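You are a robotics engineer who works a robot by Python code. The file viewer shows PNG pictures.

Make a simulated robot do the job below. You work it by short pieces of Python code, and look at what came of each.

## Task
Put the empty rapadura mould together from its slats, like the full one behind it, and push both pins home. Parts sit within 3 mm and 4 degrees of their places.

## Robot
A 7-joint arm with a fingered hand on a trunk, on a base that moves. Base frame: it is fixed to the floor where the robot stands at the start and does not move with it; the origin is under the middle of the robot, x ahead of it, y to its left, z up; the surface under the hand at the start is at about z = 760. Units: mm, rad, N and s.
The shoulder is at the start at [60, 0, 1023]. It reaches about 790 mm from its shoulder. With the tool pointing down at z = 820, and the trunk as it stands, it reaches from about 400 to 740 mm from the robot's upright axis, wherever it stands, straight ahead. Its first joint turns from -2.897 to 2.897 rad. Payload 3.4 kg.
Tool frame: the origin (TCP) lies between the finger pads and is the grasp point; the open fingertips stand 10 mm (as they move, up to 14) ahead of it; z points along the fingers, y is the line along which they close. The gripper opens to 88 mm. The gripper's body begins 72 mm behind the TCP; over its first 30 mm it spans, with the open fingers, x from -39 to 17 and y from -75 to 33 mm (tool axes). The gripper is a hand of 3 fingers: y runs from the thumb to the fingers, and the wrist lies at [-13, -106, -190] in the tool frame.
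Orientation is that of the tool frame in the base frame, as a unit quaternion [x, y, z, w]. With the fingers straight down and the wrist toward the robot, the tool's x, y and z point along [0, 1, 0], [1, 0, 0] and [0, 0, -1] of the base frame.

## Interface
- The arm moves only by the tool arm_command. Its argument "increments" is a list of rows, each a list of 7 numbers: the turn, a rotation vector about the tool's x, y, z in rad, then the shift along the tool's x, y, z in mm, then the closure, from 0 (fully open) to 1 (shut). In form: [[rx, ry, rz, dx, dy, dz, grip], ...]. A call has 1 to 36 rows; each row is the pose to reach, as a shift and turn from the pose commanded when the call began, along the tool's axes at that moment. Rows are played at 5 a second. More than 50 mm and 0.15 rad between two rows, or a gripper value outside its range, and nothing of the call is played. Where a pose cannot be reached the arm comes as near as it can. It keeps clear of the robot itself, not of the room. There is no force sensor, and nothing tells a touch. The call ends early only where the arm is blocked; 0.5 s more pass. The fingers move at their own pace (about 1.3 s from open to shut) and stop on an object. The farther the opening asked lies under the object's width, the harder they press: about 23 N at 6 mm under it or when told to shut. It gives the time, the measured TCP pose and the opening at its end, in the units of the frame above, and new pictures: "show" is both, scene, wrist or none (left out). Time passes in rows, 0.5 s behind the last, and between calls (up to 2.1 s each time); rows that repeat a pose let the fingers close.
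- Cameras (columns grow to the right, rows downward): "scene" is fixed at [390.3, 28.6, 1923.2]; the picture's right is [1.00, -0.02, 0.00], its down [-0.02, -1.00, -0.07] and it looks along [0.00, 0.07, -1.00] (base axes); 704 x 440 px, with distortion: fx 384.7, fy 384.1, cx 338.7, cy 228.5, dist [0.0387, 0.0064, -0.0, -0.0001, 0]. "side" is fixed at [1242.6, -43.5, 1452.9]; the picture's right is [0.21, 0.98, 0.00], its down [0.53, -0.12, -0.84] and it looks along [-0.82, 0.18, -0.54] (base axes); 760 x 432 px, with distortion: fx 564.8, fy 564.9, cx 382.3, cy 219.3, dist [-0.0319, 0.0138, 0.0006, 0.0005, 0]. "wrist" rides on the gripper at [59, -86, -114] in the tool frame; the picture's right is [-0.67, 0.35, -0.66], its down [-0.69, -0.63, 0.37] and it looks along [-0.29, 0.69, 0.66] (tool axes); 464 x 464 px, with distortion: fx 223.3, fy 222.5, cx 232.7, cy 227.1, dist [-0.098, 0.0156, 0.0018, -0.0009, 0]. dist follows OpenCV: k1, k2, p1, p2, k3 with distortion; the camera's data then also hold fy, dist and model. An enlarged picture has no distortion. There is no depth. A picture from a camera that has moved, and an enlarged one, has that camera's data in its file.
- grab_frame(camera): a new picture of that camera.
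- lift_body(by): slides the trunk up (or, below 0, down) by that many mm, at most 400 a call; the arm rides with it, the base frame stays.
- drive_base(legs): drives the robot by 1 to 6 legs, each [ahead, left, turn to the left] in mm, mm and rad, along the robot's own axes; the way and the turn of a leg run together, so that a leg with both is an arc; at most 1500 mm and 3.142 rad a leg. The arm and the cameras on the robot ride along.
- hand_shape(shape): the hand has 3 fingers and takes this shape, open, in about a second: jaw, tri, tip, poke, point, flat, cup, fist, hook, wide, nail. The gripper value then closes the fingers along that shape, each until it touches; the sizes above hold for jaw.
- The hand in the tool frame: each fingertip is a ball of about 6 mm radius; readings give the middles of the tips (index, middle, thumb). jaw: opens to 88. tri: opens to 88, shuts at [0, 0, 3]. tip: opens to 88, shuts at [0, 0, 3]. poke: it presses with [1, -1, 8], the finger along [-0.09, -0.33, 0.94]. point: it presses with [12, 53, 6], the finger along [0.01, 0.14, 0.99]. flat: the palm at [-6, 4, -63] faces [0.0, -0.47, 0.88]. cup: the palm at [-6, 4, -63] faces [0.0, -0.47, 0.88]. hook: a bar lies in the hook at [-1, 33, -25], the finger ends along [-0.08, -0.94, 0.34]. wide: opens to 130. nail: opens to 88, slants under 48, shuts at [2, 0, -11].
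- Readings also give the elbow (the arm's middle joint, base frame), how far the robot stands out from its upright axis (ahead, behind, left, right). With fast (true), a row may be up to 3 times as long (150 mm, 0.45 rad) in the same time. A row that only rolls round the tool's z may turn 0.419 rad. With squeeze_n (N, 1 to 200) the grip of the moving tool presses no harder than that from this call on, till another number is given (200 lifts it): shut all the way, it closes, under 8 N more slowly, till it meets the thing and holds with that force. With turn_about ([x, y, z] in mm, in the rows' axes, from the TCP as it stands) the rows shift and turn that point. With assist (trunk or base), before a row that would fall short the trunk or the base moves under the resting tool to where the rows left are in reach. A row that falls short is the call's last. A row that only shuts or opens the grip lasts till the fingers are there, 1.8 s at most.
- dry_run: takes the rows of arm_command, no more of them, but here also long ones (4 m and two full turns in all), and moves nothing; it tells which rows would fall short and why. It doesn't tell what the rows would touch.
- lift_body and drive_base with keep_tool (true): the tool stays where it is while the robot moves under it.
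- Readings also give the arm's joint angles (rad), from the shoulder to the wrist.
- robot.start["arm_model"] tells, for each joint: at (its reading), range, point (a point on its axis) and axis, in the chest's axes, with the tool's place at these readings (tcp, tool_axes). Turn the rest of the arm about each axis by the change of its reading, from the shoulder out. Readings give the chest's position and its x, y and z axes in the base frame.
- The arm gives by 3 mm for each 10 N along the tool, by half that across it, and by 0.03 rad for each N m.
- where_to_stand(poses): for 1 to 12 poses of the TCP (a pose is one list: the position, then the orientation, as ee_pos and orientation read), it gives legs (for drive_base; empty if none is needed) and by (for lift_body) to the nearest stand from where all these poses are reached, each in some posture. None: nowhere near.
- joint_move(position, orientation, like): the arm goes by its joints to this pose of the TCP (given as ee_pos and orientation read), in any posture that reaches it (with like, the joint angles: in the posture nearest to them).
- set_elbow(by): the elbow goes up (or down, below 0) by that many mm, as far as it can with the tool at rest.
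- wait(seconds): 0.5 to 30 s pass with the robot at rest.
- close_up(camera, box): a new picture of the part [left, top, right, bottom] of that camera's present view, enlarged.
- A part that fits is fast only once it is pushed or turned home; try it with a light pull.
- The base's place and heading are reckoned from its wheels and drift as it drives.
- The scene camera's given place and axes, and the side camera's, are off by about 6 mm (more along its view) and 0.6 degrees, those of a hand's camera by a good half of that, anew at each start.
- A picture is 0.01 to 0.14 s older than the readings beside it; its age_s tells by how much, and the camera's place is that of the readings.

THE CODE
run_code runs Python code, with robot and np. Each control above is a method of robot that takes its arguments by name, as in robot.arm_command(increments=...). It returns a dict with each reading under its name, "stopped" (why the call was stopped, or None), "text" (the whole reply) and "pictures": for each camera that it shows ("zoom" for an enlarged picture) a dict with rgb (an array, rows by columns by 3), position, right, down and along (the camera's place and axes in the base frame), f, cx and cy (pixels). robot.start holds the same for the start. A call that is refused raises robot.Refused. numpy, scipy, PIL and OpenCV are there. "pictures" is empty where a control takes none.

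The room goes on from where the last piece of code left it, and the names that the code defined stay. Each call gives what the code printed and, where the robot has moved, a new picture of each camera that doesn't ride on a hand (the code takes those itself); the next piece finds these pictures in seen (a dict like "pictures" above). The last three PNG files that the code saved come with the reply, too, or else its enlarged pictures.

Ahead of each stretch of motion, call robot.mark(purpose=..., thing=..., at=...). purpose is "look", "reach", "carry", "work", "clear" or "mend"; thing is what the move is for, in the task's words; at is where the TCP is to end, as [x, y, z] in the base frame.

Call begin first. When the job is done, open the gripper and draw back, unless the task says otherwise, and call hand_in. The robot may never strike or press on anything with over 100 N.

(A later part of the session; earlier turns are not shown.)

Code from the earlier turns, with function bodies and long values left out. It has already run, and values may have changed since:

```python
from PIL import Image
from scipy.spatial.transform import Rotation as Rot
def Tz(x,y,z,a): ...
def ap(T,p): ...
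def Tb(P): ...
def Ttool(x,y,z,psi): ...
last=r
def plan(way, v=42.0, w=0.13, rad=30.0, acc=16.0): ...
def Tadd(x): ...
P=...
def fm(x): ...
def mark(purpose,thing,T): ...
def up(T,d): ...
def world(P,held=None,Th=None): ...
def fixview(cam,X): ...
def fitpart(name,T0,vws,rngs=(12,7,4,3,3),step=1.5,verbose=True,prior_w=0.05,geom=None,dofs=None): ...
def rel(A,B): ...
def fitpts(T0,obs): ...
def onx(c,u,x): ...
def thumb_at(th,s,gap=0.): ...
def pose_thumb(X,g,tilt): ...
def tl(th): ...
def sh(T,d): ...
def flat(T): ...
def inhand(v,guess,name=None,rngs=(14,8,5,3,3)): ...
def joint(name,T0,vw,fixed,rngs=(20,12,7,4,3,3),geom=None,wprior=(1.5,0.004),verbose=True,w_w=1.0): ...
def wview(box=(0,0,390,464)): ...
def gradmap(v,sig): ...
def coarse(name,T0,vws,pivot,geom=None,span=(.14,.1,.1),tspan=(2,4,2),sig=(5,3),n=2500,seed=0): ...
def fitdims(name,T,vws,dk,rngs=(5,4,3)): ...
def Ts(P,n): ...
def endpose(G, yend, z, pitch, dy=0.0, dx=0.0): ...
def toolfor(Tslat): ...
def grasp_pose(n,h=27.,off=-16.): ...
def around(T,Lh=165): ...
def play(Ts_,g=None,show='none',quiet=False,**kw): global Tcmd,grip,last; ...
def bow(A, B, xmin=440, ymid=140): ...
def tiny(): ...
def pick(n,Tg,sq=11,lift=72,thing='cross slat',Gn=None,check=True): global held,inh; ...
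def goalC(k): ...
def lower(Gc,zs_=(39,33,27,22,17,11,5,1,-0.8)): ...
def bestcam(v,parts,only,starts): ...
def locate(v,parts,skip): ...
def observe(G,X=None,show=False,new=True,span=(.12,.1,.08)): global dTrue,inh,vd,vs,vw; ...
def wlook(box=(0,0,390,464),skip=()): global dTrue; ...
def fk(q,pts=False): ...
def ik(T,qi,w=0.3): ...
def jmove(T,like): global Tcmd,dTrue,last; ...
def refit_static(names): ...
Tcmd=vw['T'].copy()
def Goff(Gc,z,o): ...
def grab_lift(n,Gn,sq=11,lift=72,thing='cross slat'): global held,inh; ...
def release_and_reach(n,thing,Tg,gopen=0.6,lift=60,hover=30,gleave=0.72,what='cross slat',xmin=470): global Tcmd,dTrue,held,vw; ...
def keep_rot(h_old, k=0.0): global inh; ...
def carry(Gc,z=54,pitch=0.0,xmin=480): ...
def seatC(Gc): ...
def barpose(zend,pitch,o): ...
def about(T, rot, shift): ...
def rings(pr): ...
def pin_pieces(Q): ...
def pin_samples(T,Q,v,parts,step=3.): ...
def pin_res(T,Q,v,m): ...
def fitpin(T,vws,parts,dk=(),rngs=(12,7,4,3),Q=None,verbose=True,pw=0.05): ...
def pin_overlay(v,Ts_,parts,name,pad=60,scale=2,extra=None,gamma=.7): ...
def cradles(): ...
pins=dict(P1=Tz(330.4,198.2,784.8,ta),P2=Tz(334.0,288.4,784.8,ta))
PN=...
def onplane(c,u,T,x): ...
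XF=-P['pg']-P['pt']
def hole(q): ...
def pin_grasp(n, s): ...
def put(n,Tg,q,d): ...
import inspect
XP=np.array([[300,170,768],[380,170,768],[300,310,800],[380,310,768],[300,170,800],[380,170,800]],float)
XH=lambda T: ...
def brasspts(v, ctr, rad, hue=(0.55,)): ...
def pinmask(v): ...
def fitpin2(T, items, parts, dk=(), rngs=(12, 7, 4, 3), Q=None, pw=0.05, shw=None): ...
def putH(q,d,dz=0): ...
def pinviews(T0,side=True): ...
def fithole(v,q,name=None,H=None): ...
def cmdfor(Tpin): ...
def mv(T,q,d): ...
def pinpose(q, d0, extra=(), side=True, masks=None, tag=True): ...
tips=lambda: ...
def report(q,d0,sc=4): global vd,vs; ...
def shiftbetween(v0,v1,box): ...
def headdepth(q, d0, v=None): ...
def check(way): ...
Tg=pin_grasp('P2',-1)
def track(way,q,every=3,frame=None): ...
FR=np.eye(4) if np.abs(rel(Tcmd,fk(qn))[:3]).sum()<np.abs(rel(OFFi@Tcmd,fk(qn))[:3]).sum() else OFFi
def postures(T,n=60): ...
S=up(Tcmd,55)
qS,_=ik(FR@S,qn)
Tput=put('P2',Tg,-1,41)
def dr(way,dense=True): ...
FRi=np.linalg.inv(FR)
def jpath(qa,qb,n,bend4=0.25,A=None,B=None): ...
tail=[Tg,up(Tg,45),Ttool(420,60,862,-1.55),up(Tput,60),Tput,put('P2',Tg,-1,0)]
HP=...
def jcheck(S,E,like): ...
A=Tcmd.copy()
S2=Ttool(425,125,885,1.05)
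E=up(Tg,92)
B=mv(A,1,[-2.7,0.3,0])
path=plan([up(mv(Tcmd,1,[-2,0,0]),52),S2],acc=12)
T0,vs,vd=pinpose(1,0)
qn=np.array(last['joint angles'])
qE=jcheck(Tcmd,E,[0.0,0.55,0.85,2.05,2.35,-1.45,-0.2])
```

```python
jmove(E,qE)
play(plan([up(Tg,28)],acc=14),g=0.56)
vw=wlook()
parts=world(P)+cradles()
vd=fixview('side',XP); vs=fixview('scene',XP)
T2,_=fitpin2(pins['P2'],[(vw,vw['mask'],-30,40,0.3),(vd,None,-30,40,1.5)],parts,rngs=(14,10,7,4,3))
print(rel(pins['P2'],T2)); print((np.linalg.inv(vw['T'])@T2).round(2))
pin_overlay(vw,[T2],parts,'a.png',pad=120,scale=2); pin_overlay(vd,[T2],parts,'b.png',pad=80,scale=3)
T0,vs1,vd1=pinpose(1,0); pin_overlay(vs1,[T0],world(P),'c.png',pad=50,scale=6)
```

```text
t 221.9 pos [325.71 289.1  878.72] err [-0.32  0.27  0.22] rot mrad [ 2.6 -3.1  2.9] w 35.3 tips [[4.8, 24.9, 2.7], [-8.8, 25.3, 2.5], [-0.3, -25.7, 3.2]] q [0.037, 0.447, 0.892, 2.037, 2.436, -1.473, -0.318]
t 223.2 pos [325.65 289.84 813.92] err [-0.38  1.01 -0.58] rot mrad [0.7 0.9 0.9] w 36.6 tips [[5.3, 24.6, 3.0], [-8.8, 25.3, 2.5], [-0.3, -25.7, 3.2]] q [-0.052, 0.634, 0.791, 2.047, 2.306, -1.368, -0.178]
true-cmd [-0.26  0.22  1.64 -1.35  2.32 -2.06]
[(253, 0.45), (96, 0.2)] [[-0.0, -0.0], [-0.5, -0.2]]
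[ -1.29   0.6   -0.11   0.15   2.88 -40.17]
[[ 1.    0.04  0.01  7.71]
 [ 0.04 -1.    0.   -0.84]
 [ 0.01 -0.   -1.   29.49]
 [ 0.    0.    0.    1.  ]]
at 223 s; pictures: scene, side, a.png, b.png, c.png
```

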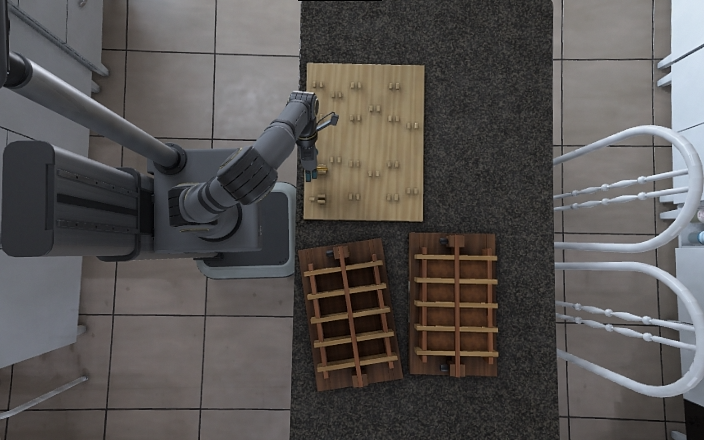

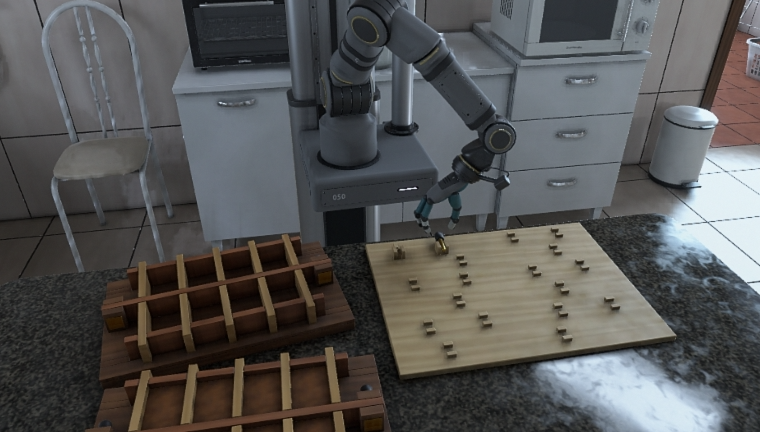

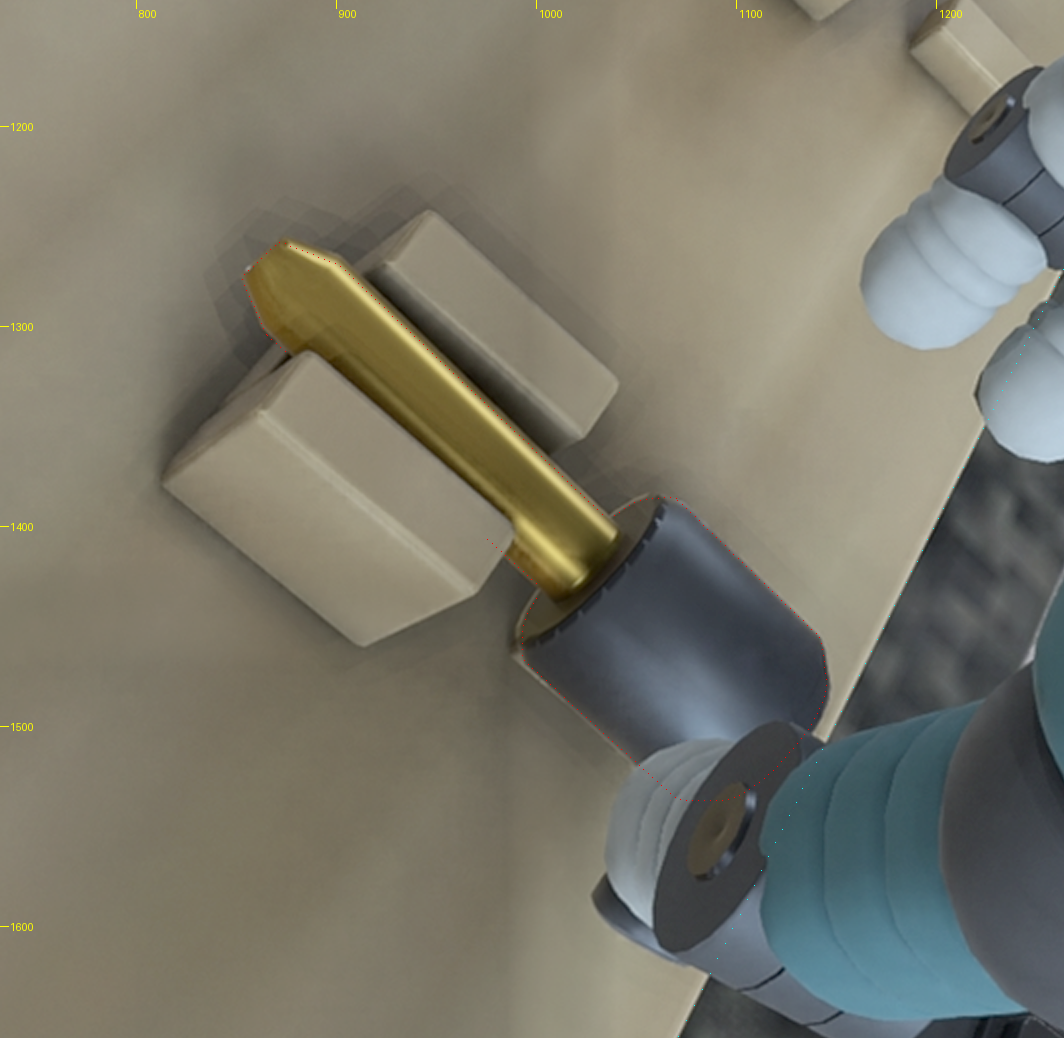

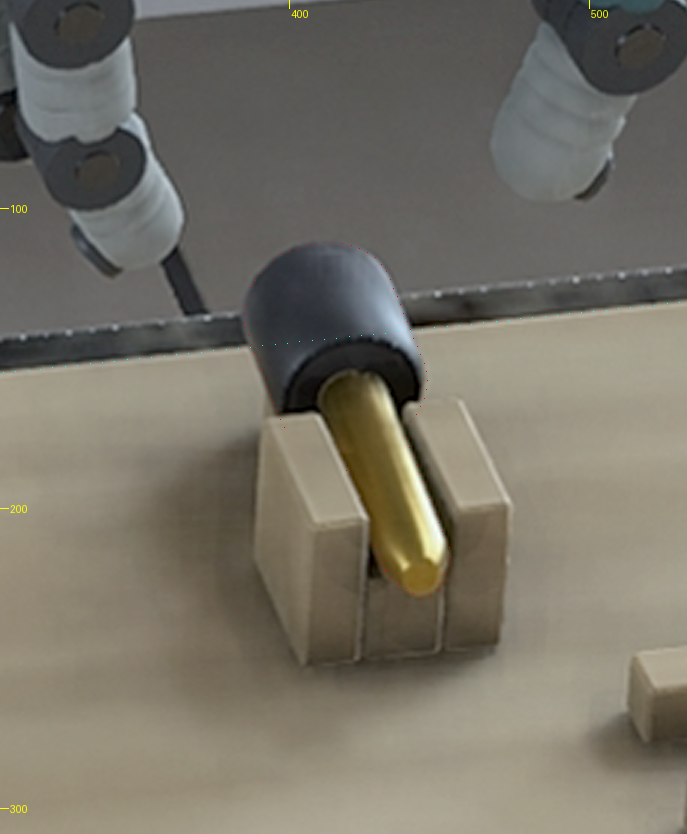

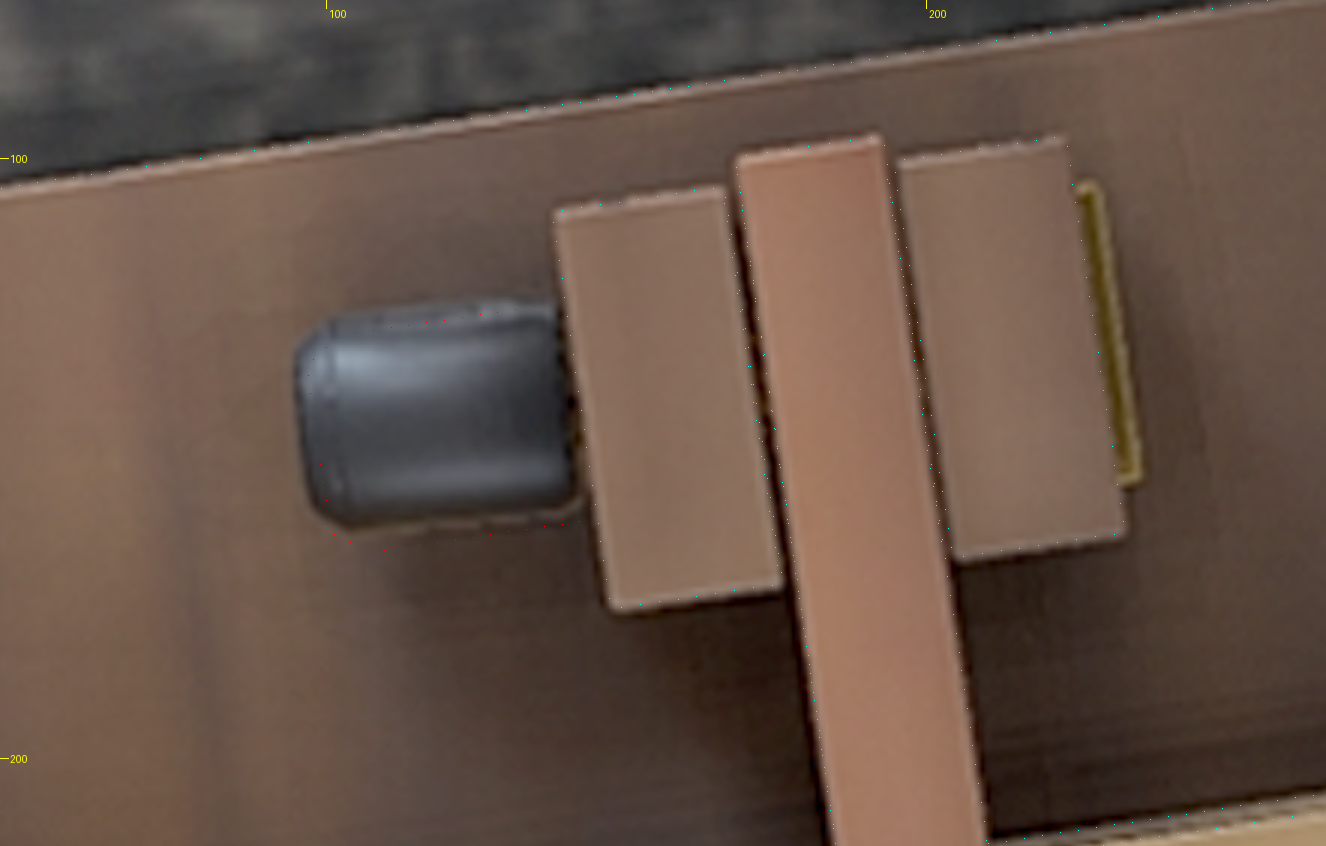

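```python
for k in range(2):
    T0,vs1,vd1=pinpose(1,0)
    Tq,_=fitpin2(hole(1)@Tadd([-0.5,0.5,0,0,0,-0.04]),[(vs1,None,-30,-1,0.3),(vd1,None,-30,-1,0.5)],world(P),rngs=(4,3,2),pw=0.1); print(rel(hole(1),Tq))
pin_overlay(vs1,[Tq],world(P),'a.png',pad=25,scale=10)
Tf=Tz(P['fx'],P['fy'],Tb(P)[2,3],P['fa'])
ims=[]
for q in (1,-1):
    Ts_=Tf@Tadd([XF,q*180.6,20.3,0,0,0]); v=fixview('scene',XH(Ts_)); v2=fixview('side',XH(Ts_))
    Tq2,_=fitpin2(Ts_,[(v,None,-30,-1,0.3),(v2,None,-30,-1,0.5)],world(P),rngs=(4,3,2),pw=0.1); print('sample',q,rel(Ts_,Tq2))
    pin_overlay(v,[Tq2],world(P),'b.png' if q==1 else 'c.png',pad=25,scale=8)
```

```text
[(52, 0.41), (17, 0.54)] [[-0.0, 0.1], [0.1, 0.0]]
[ -1.16   1.19  -1.8   -0.3  -14.95 -39.89]
[(48, 0.45), (17, 0.58)] [[-0.0, 0.1], [0.1, 0.0]]
[ -1.16   1.17  -1.85  -0.28 -13.96 -39.91]
Traceback (most recent call last):
  File "code110", line 9, in <module>
    Tq2,_=fitpin2(Ts_,[(v,None,-30,-1,0.3),(v2,None,-30,-1,0.5)],world(P),rngs=(4,3,2),pw=0.1); print('sample',q,rel(Ts_,Tq2))
                                                                 ~~~~~^^^
  File "code19", line 4, in world
    parts,G=fixed_parts(P)
            ~~~~~~~~~~~^^^
  File "code11", line 4, in fixed_parts
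    parts,G=_fp(P)
            ~~~^^^
  File "code10", line 50, in fixed_parts
    parts=[('base',Tb(P),base_geom(P)),('full',Tf(P),base_geom(P,False)),('tray',Tt(P),(box_edges(*b),[b]))]
                                               ~~^^^
TypeError: 'numpy.ndarray' object is not callable
at 223 s; pictures: a.png
```

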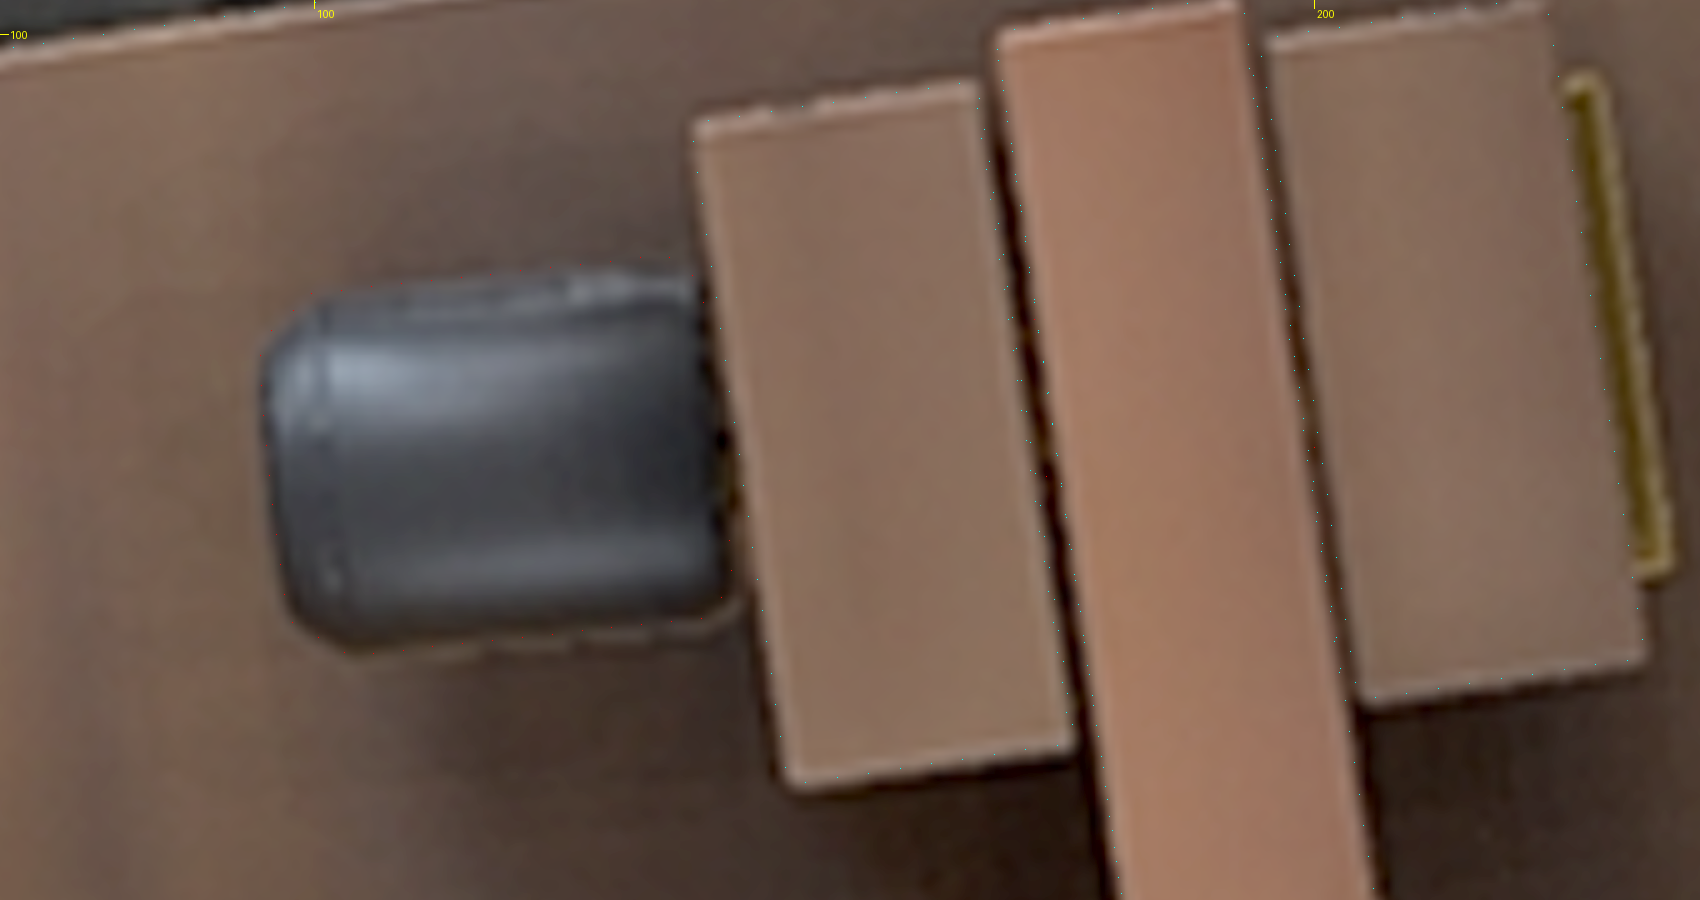

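```python
import linecache
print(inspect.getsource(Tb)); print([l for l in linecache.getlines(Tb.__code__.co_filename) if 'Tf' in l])
def Tf(P): return Tz(P['fx'],P['fy'],P['zt']+P['bh'],P['fa'])
print(Tf(P)[:3,3],Tb(P)[:3,3])
for q in (1,-1):
    Tsm=Tf(P)@Tadd([XF,q*180.6,20.3,0,0,0]); v=fixview('scene',XH(Tsm)); v2=fixview('side',XH(Tsm))
    Tq2,_=fitpin2(Tsm,[(v,None,-30,-1,0.3),(v2,None,-30,-1,0.5)],world(P),rngs=(4,3,2),pw=0.1); print('sample',q,rel(Tsm,Tq2))
    pin_overlay(v,[Tq2],world(P),'b.png' if q==1 else 'c.png',pad=25,scale=8)
```

```text
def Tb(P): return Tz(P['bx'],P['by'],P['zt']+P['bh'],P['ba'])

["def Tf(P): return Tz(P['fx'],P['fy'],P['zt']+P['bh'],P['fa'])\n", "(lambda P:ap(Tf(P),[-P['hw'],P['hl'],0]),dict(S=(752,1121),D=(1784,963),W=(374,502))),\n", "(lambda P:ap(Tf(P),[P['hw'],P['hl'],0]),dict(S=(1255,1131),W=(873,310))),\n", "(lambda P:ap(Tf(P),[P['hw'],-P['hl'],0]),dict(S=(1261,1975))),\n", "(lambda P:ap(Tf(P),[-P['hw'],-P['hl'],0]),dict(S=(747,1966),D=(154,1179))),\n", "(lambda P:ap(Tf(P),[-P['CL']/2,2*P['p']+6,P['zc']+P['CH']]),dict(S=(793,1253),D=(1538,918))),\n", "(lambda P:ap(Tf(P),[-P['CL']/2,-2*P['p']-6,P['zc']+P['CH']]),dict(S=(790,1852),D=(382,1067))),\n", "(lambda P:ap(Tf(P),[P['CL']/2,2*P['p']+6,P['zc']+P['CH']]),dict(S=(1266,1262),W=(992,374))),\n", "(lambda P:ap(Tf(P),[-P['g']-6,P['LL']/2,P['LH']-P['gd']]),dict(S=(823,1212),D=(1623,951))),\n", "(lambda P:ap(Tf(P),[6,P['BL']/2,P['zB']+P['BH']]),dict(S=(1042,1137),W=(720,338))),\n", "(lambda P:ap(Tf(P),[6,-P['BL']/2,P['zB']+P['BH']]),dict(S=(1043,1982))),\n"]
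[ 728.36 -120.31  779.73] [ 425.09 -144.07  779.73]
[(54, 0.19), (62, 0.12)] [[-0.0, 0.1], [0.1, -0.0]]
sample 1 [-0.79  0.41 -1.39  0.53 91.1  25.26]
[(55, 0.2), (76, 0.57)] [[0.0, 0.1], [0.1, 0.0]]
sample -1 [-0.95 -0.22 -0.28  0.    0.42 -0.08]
at 223 s; pictures: b.png, c.png
```

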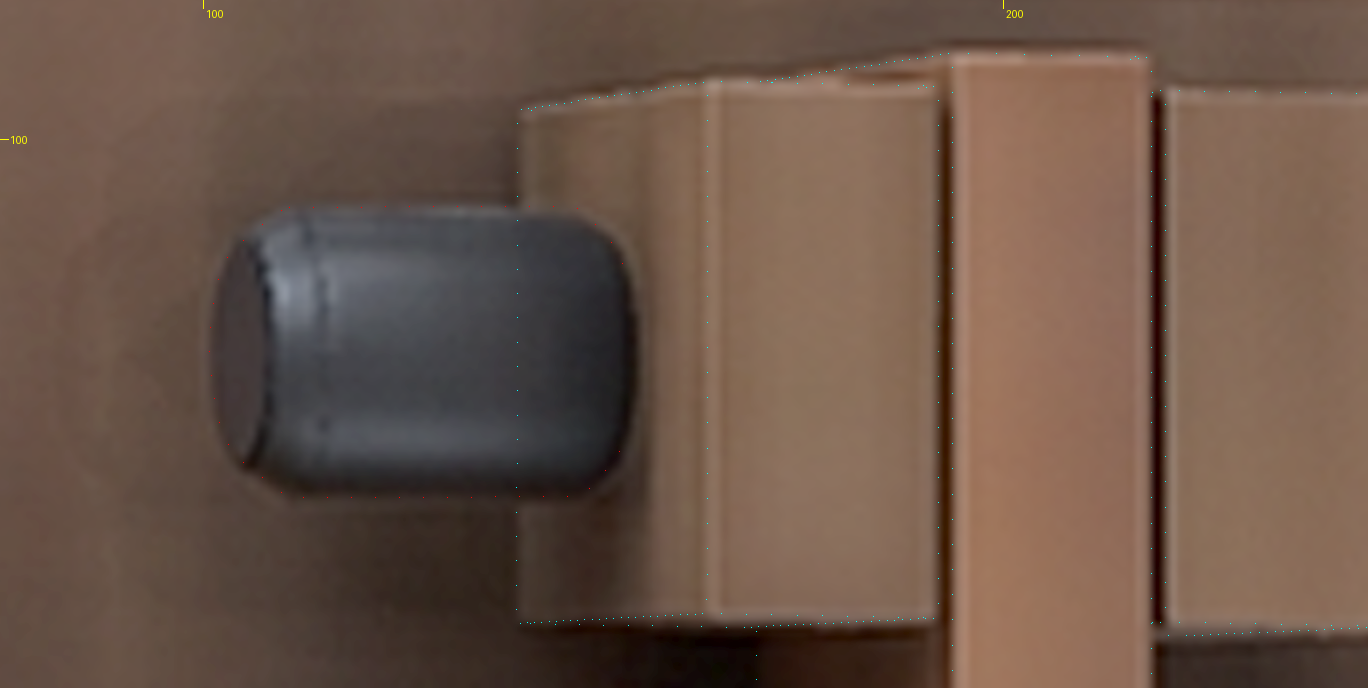

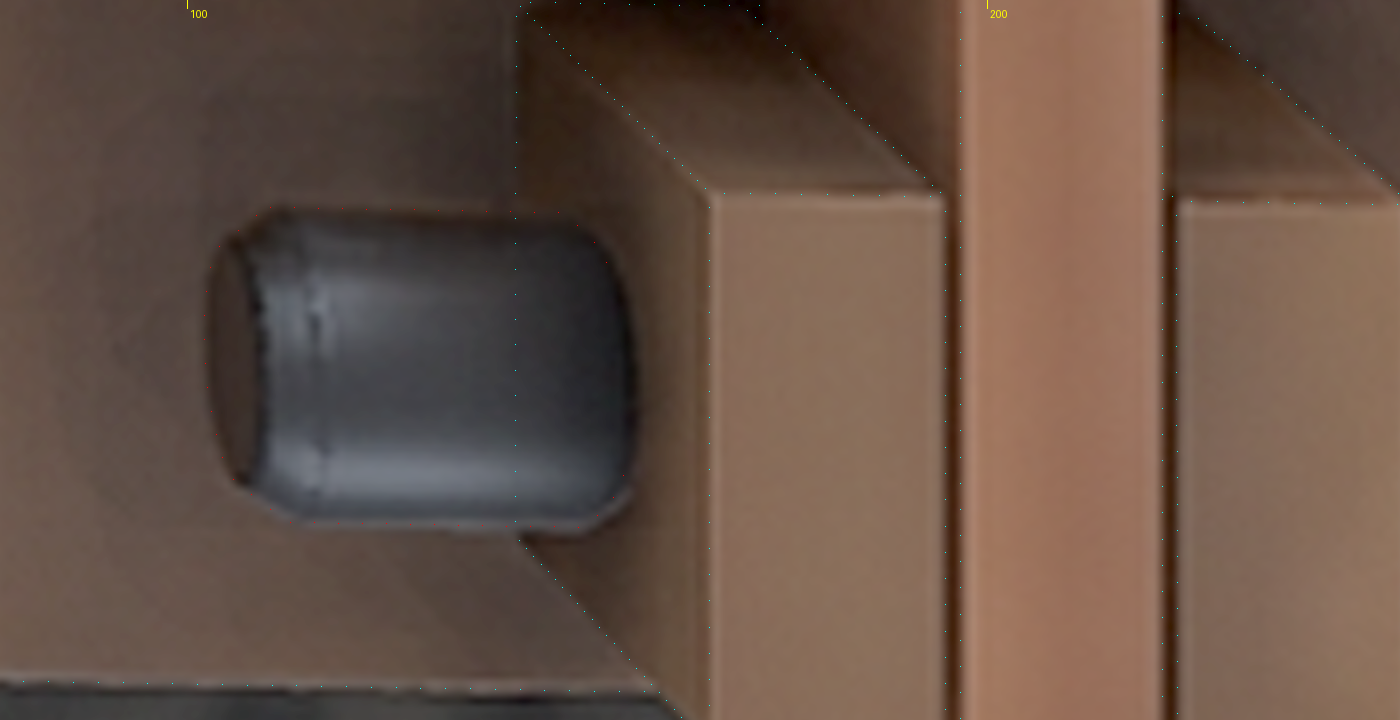

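```python
pin_overlay(vw,[hole(1)@Tadd([-0.9,1.1,-1,0,0,-0.04])],world(P),'a.png',pad=70,scale=5)
Image.fromarray(robot.grab_frame(camera='wrist')['pictures']['wrist']['rgb']).resize((928,928),Image.LANCZOS).save('b.png')
```

```text
at 223 s; pictures: a.png, b.png
```

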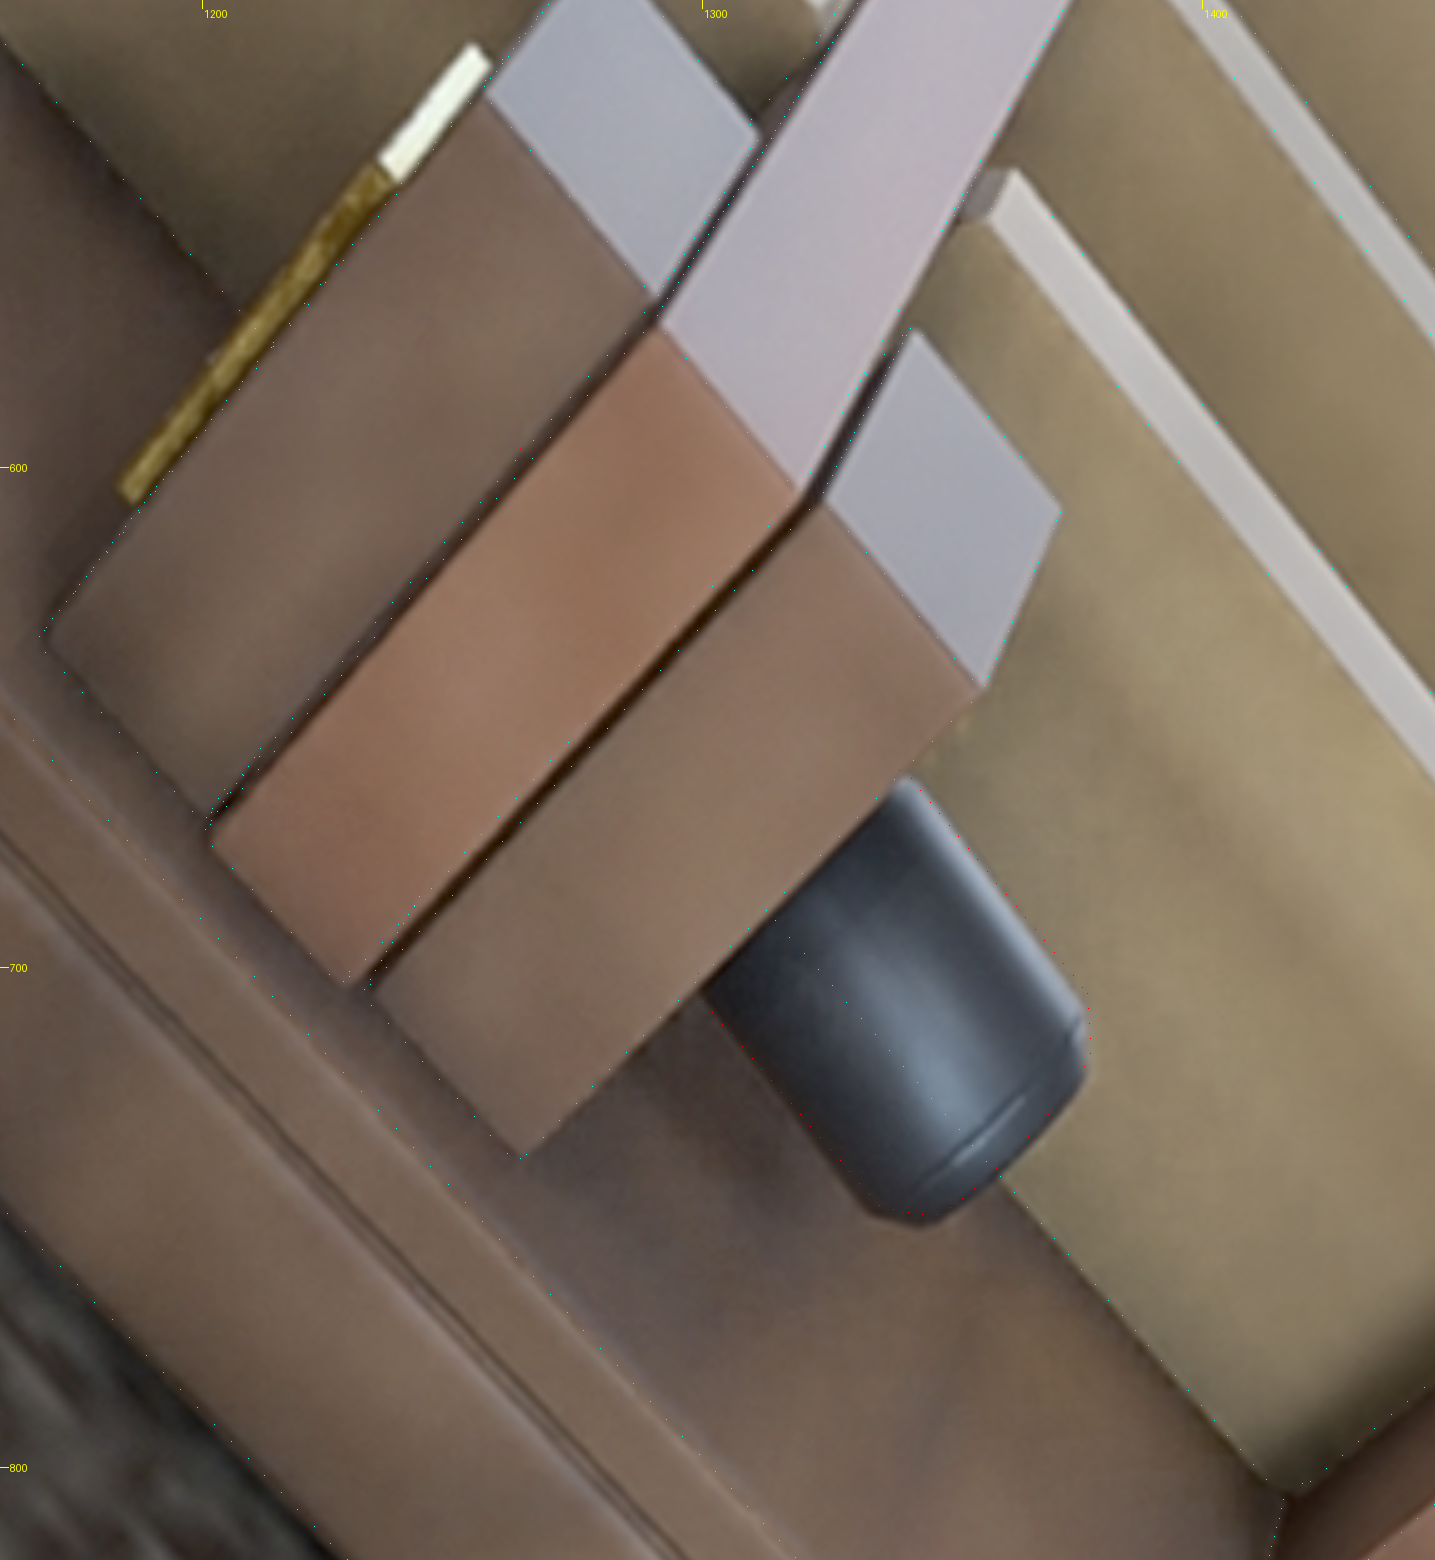

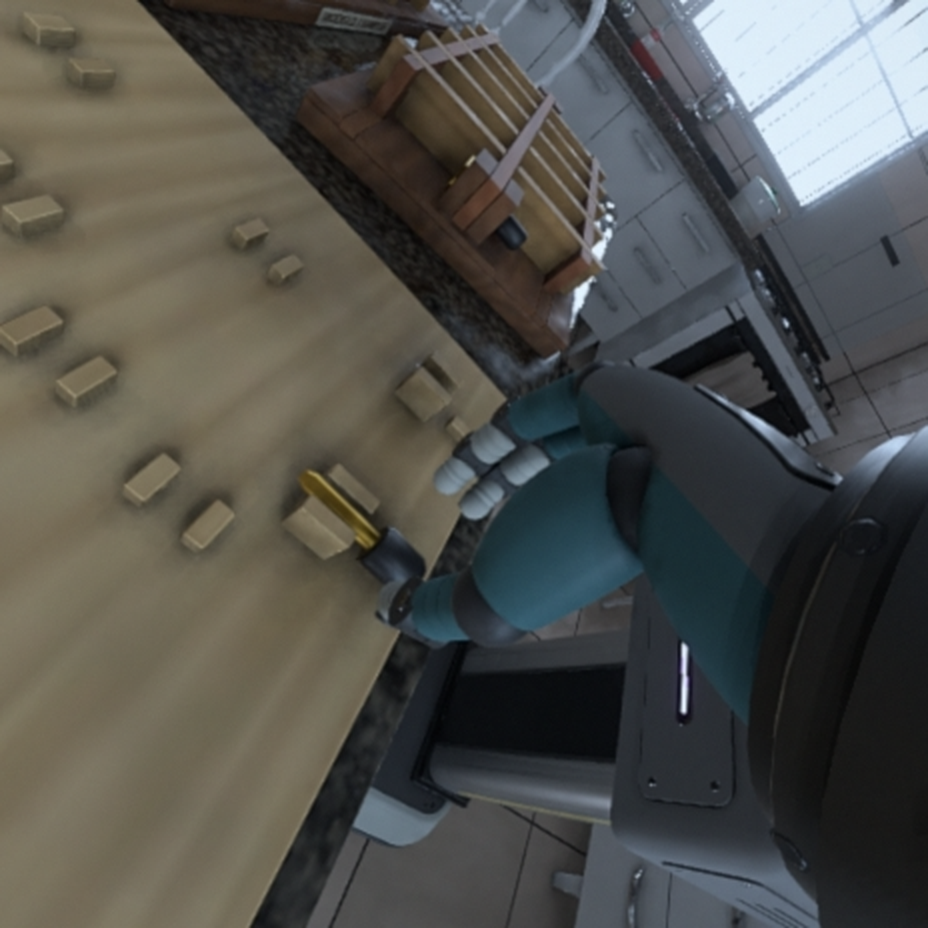

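```python
vwP=vw
for k in range(2):
    T0,vs1,vd1=pinpose(1,0)
    Tq,Qq=fitpin2(hole(1)@Tadd([-0.9,1.1,-1,0,0,-0.04]),[(vs1,None,-30,-1,0.3),(vwP,None,-30,-1,0.3)],world(P),rngs=(4,3,2),pw=0.05,dk=('rh',)); print(rel(hole(1),Tq),Qq['rh'])
    print('head centre',ap(np.linalg.inv(hole(1))@Tq,[-11,0,0]),'tip',ap(np.linalg.inv(hole(1))@Tq,[32,0,0]))
tiny()
```

```text
[(44, 0.24), (89, 0.35)] [[0.0, 0.0], [0.0, 0.0]]
[ -1.32   1.26  -1.    -0.65 -28.32 -28.95] 8.830979443866164
head centre [-12.31   1.58  -1.31] tip [30.65  0.34 -0.1 ]
[(42, 0.27), (88, 0.42)] [[0.0, 0.0], [0.0, 0.0]]
[ -1.33   1.25  -1.08  -0.55 -21.59 -28.59] 8.819623202288785
head centre [-12.33   1.57  -1.32] tip [30.64  0.34 -0.39]
at 223 s; pictures: t.png
```

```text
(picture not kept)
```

```python
pins['P2']=T2
Gd=Tcmd@Tadd([-0.3,-1.0,25.6,0,0,0.035])
path=plan([Gd],acc=8)
play(path,g=list(np.linspace(0.58,0.68,len(path))))
play([Tcmd],g=1.0,squeeze_n=8)
vw=wlook()
parts=world(P)+cradles()
T2c,_=fitpin2(pins['P2'],[(vw,pinmask(vw),-30,40,0.3)],parts,rngs=(10,7,4,3),pw=0.3)
print(rel(pins['P2'],T2c)); print((np.linalg.inv(vw['T'])@T2c).round(2))
pin_overlay(vw,[T2c],parts,'a.png',pad=100,scale=2)
w=last['grip_width']
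if 11<w<17:
    Hp=np.linalg.inv(vw['T'])@T2c
    mark('carry','second pin',putH(-1,5))
    play([up(Tcmd,6),up(Tcmd,15),up(Tcmd,27),up(Tcmd,36)])
    vw=wlook(); T0=vw['T']@Hp; vs,vd=pinviews(T0)
    Tp,_=fitpin2(T0,[(vw,pinmask(vw),-30,40,0.3),(vd,None,-30,40,1.5)],world(P),rngs=(14,10,7,4,3))
    print('in hand change',rel(T0,Tp)); print((np.linalg.inv(vw['T'])@Tp).round(3))
    pin_overlay(vw,[Tp],world(P),'b.png',pad=80,scale=2); pin_overlay(vd,[Tp],world(P),'c.png',pad=80,scale=3)
```

```text
t 224.5 pos [325.83 290.16 788.42] err [ 0.06  0.32 -0.48] rot mrad [-1.4 -1.  -0.1] w 27.7 tips [[5.3, 19.1, 4.5], [-8.5, 19.7, 3.1], [0.2, -20.0, 1.8]] q [-0.089, 0.717, 0.744, 2.019, 2.274, -1.344, -0.113]
t 225.9 pos [325.83 289.96 788.62] err [ 0.06  0.12 -0.28] rot mrad [-1.4 -1.  -0.1] w 12.7 tips [[5.8, 11.5, 4.2], [-8.8, 11.9, 2.3], [-0.9, -14.4, 2.0]] q [-0.089, 0.716, 0.744, 2.021, 2.274, -1.346, -0.115]
true-cmd [ 0.61  1.38  1.01 -5.81  1.98 -1.16]
[(253, 0.62)] [[0.0, 0.0]]
[   0.23    0.39    1.18   -0.34 -105.43   58.17]
[[ 0.99 -0.05 -0.1   7.44]
 [-0.05 -1.    0.01 -1.65]
 [-0.1  -0.   -0.99  3.33]
 [ 0.    0.    0.    1.  ]]
t 227.3 pos [327.26 290.33 825.42] err [1.49 0.49 0.52] rot mrad [-1.4 -1.  -0.1] w 12.4 tips [[5.8, 11.5, 4.2], [-8.8, 11.9, 2.3], [-0.9, -14.4, 2.0]] q [-0.042, 0.609, 0.801, 2.033, 2.344, -1.396, -0.182]
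true-cmd [ 0.59  1.5   0.83 -4.04  3.7  -1.  ]
[(340, 0.7), (96, 0.62)] [[-0.0, -0.0], [0.9, -1.2]]
in hand change [ -1.04  -1.36  -2.81   1.5  167.87 -89.65]
[[ 1.    0.04  0.07  6.76]
 [ 0.04 -1.    0.01 -0.26]
 [ 0.07 -0.01 -1.    6.22]
 [ 0.    0.    0.    1.  ]]
at 227 s; pictures: scene, side, a.png, b.png, c.png
```

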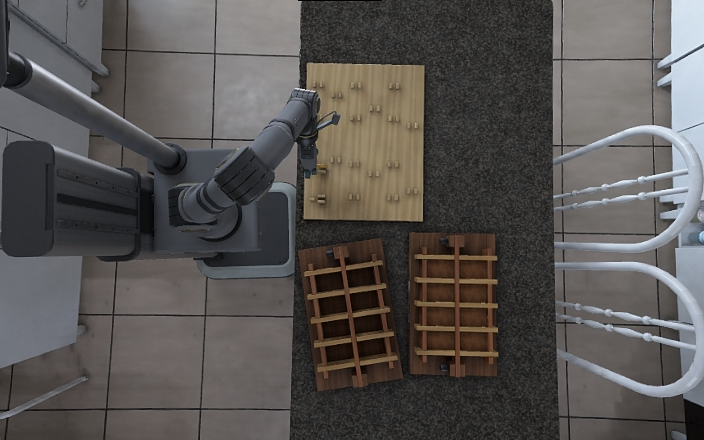

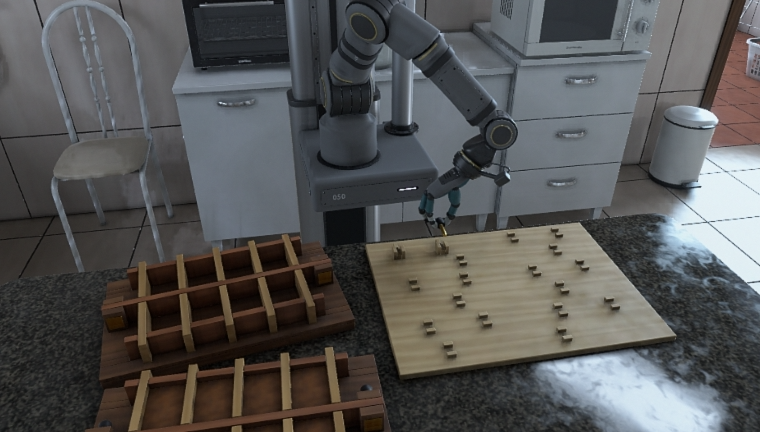

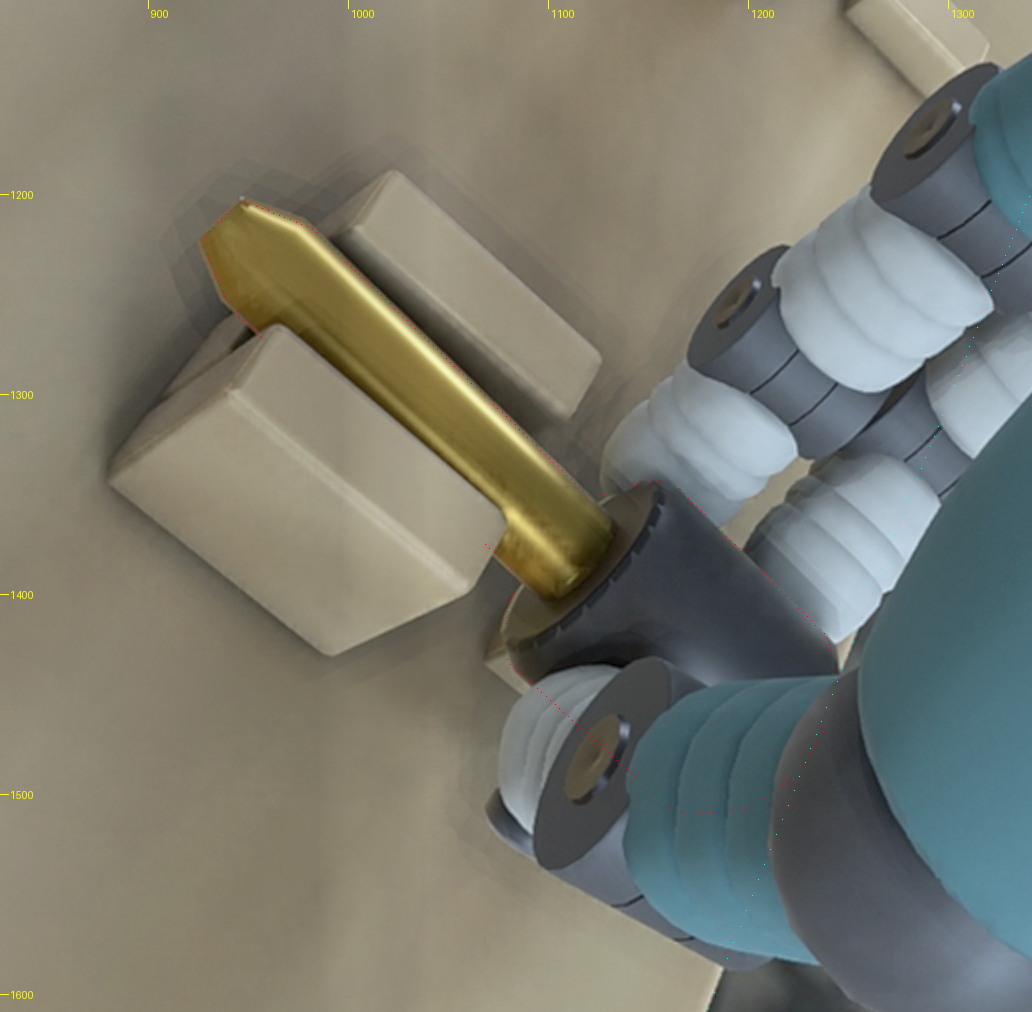

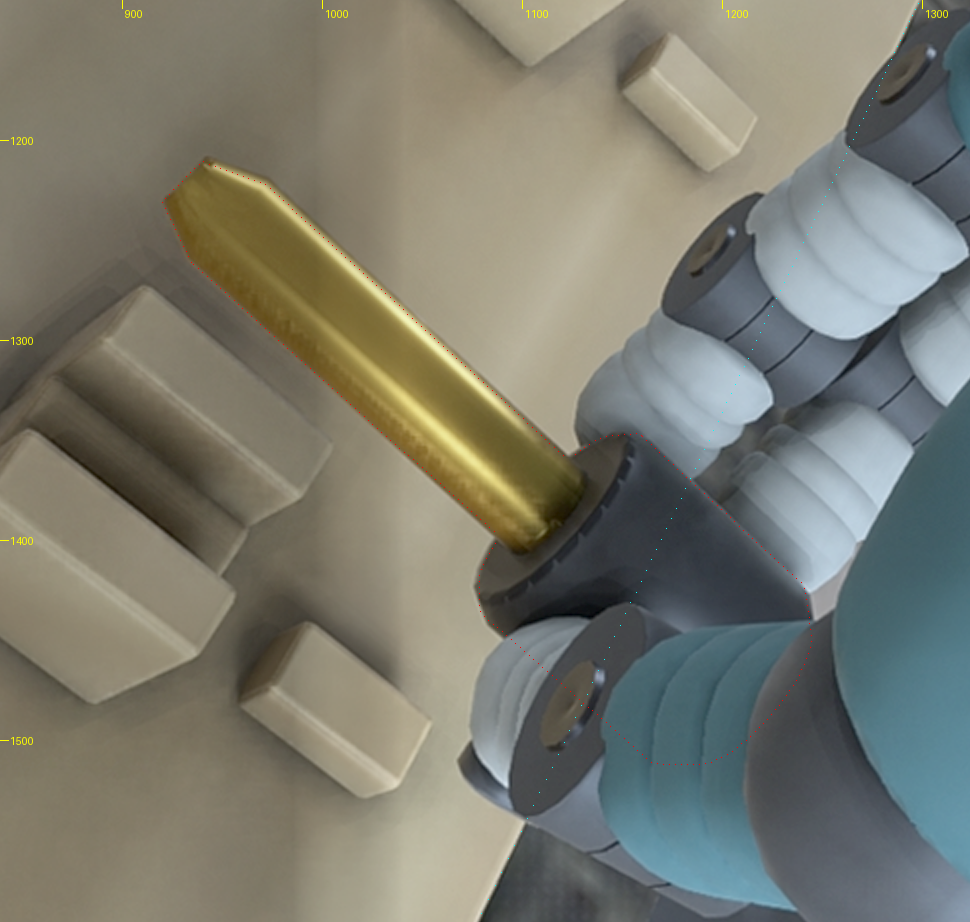

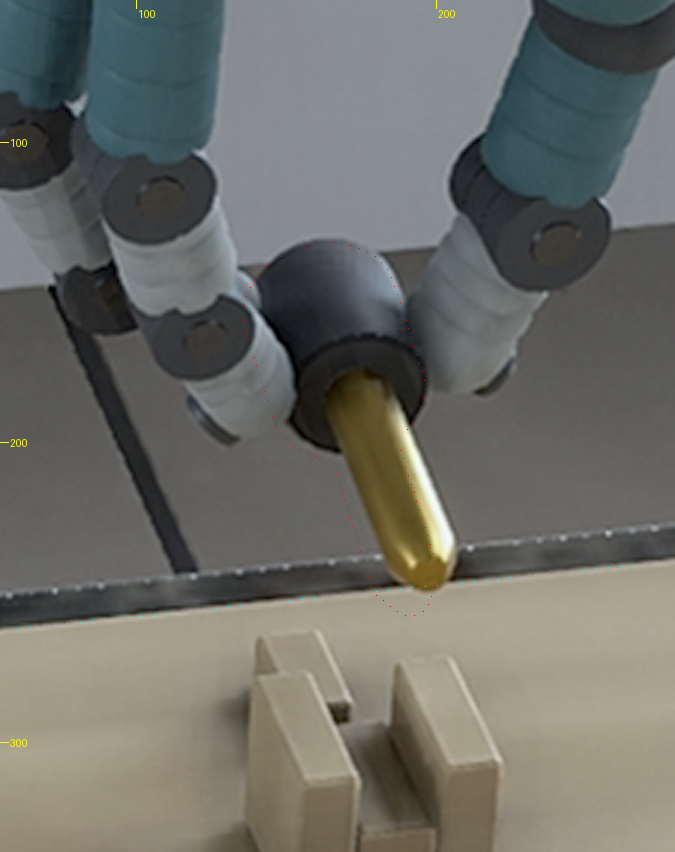

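```python
H0=Tadd([7.4,-1.3,4.4,0,0,0])@Tadd([0,0,0,np.pi,0,0])
T0=vw['T']@H0
items=[(vw,pinmask(vw),-30,40,2.0),(vd,None,-30,40,1.0),(vs,None,14,40,1.0)]
Tp,Qp=fitpin2(T0,items,world(P),rngs=(7,5,4,3),dk=('rs','ls','rh'),pw=0.2)
print({k:round(float(Qp[k]),2) for k in Qp}); print(rel(T0,Tp)); print((np.linalg.inv(vw['T'])@Tp).round(3)); print('tip',ap(np.linalg.inv(vw['T'])@Tp,[Qp['ls'],0,0]))
Tp2,_=fitpin2(T0,items[1:],world(P),rngs=(7,5,4,3),pw=0.2); print('fixed only',rel(T0,Tp2),'tip',ap(np.linalg.inv(vw['T'])@Tp2,[PN['ls'],0,0]))
PN0=dict(PN); PN.update(Qp)
pin_overlay(vw,[Tp],world(P),'a.png',pad=60,scale=2); pin_overlay(vd,[Tp],world(P),'b.png',pad=60,scale=4); pin_overlay(vs,[Tp],world(P),'c.png',pad=60,scale=4)
PN.update(PN0)
```

```text
[(344, 0.79), (124, 0.78), (48, 0.87)] [[-0.4, 0.4], [-0.2, -0.2], [0.1, 0.9]]
{'rh': 9.09, 'lh': 21.5, 'c1': 2.0, 'c1l': 2.7, 'c2': 1.43, 'rs': 3.32, 'ls': 36.22, 'tl': 4.42, 'rt': 1.99}
[-0.55 -0.07 -0.79  0.07  9.32  3.79]
[[ 1.   -0.    0.01  6.85]
 [-0.   -1.    0.   -1.23]
 [ 0.01 -0.   -1.    5.19]
 [ 0.    0.    0.    1.  ]]
tip [43.06 -1.37  5.52]
[(125, 0.34), (46, 0.7)] [[0.4, -0.1], [-0.1, 0.9]]
fixed only [-0.3  -0.49 -0.38 -0.09 12.59 -8.13] tip [43.34 -0.51  5.23]
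at 227 s; pictures: a.png, b.png, c.png
```

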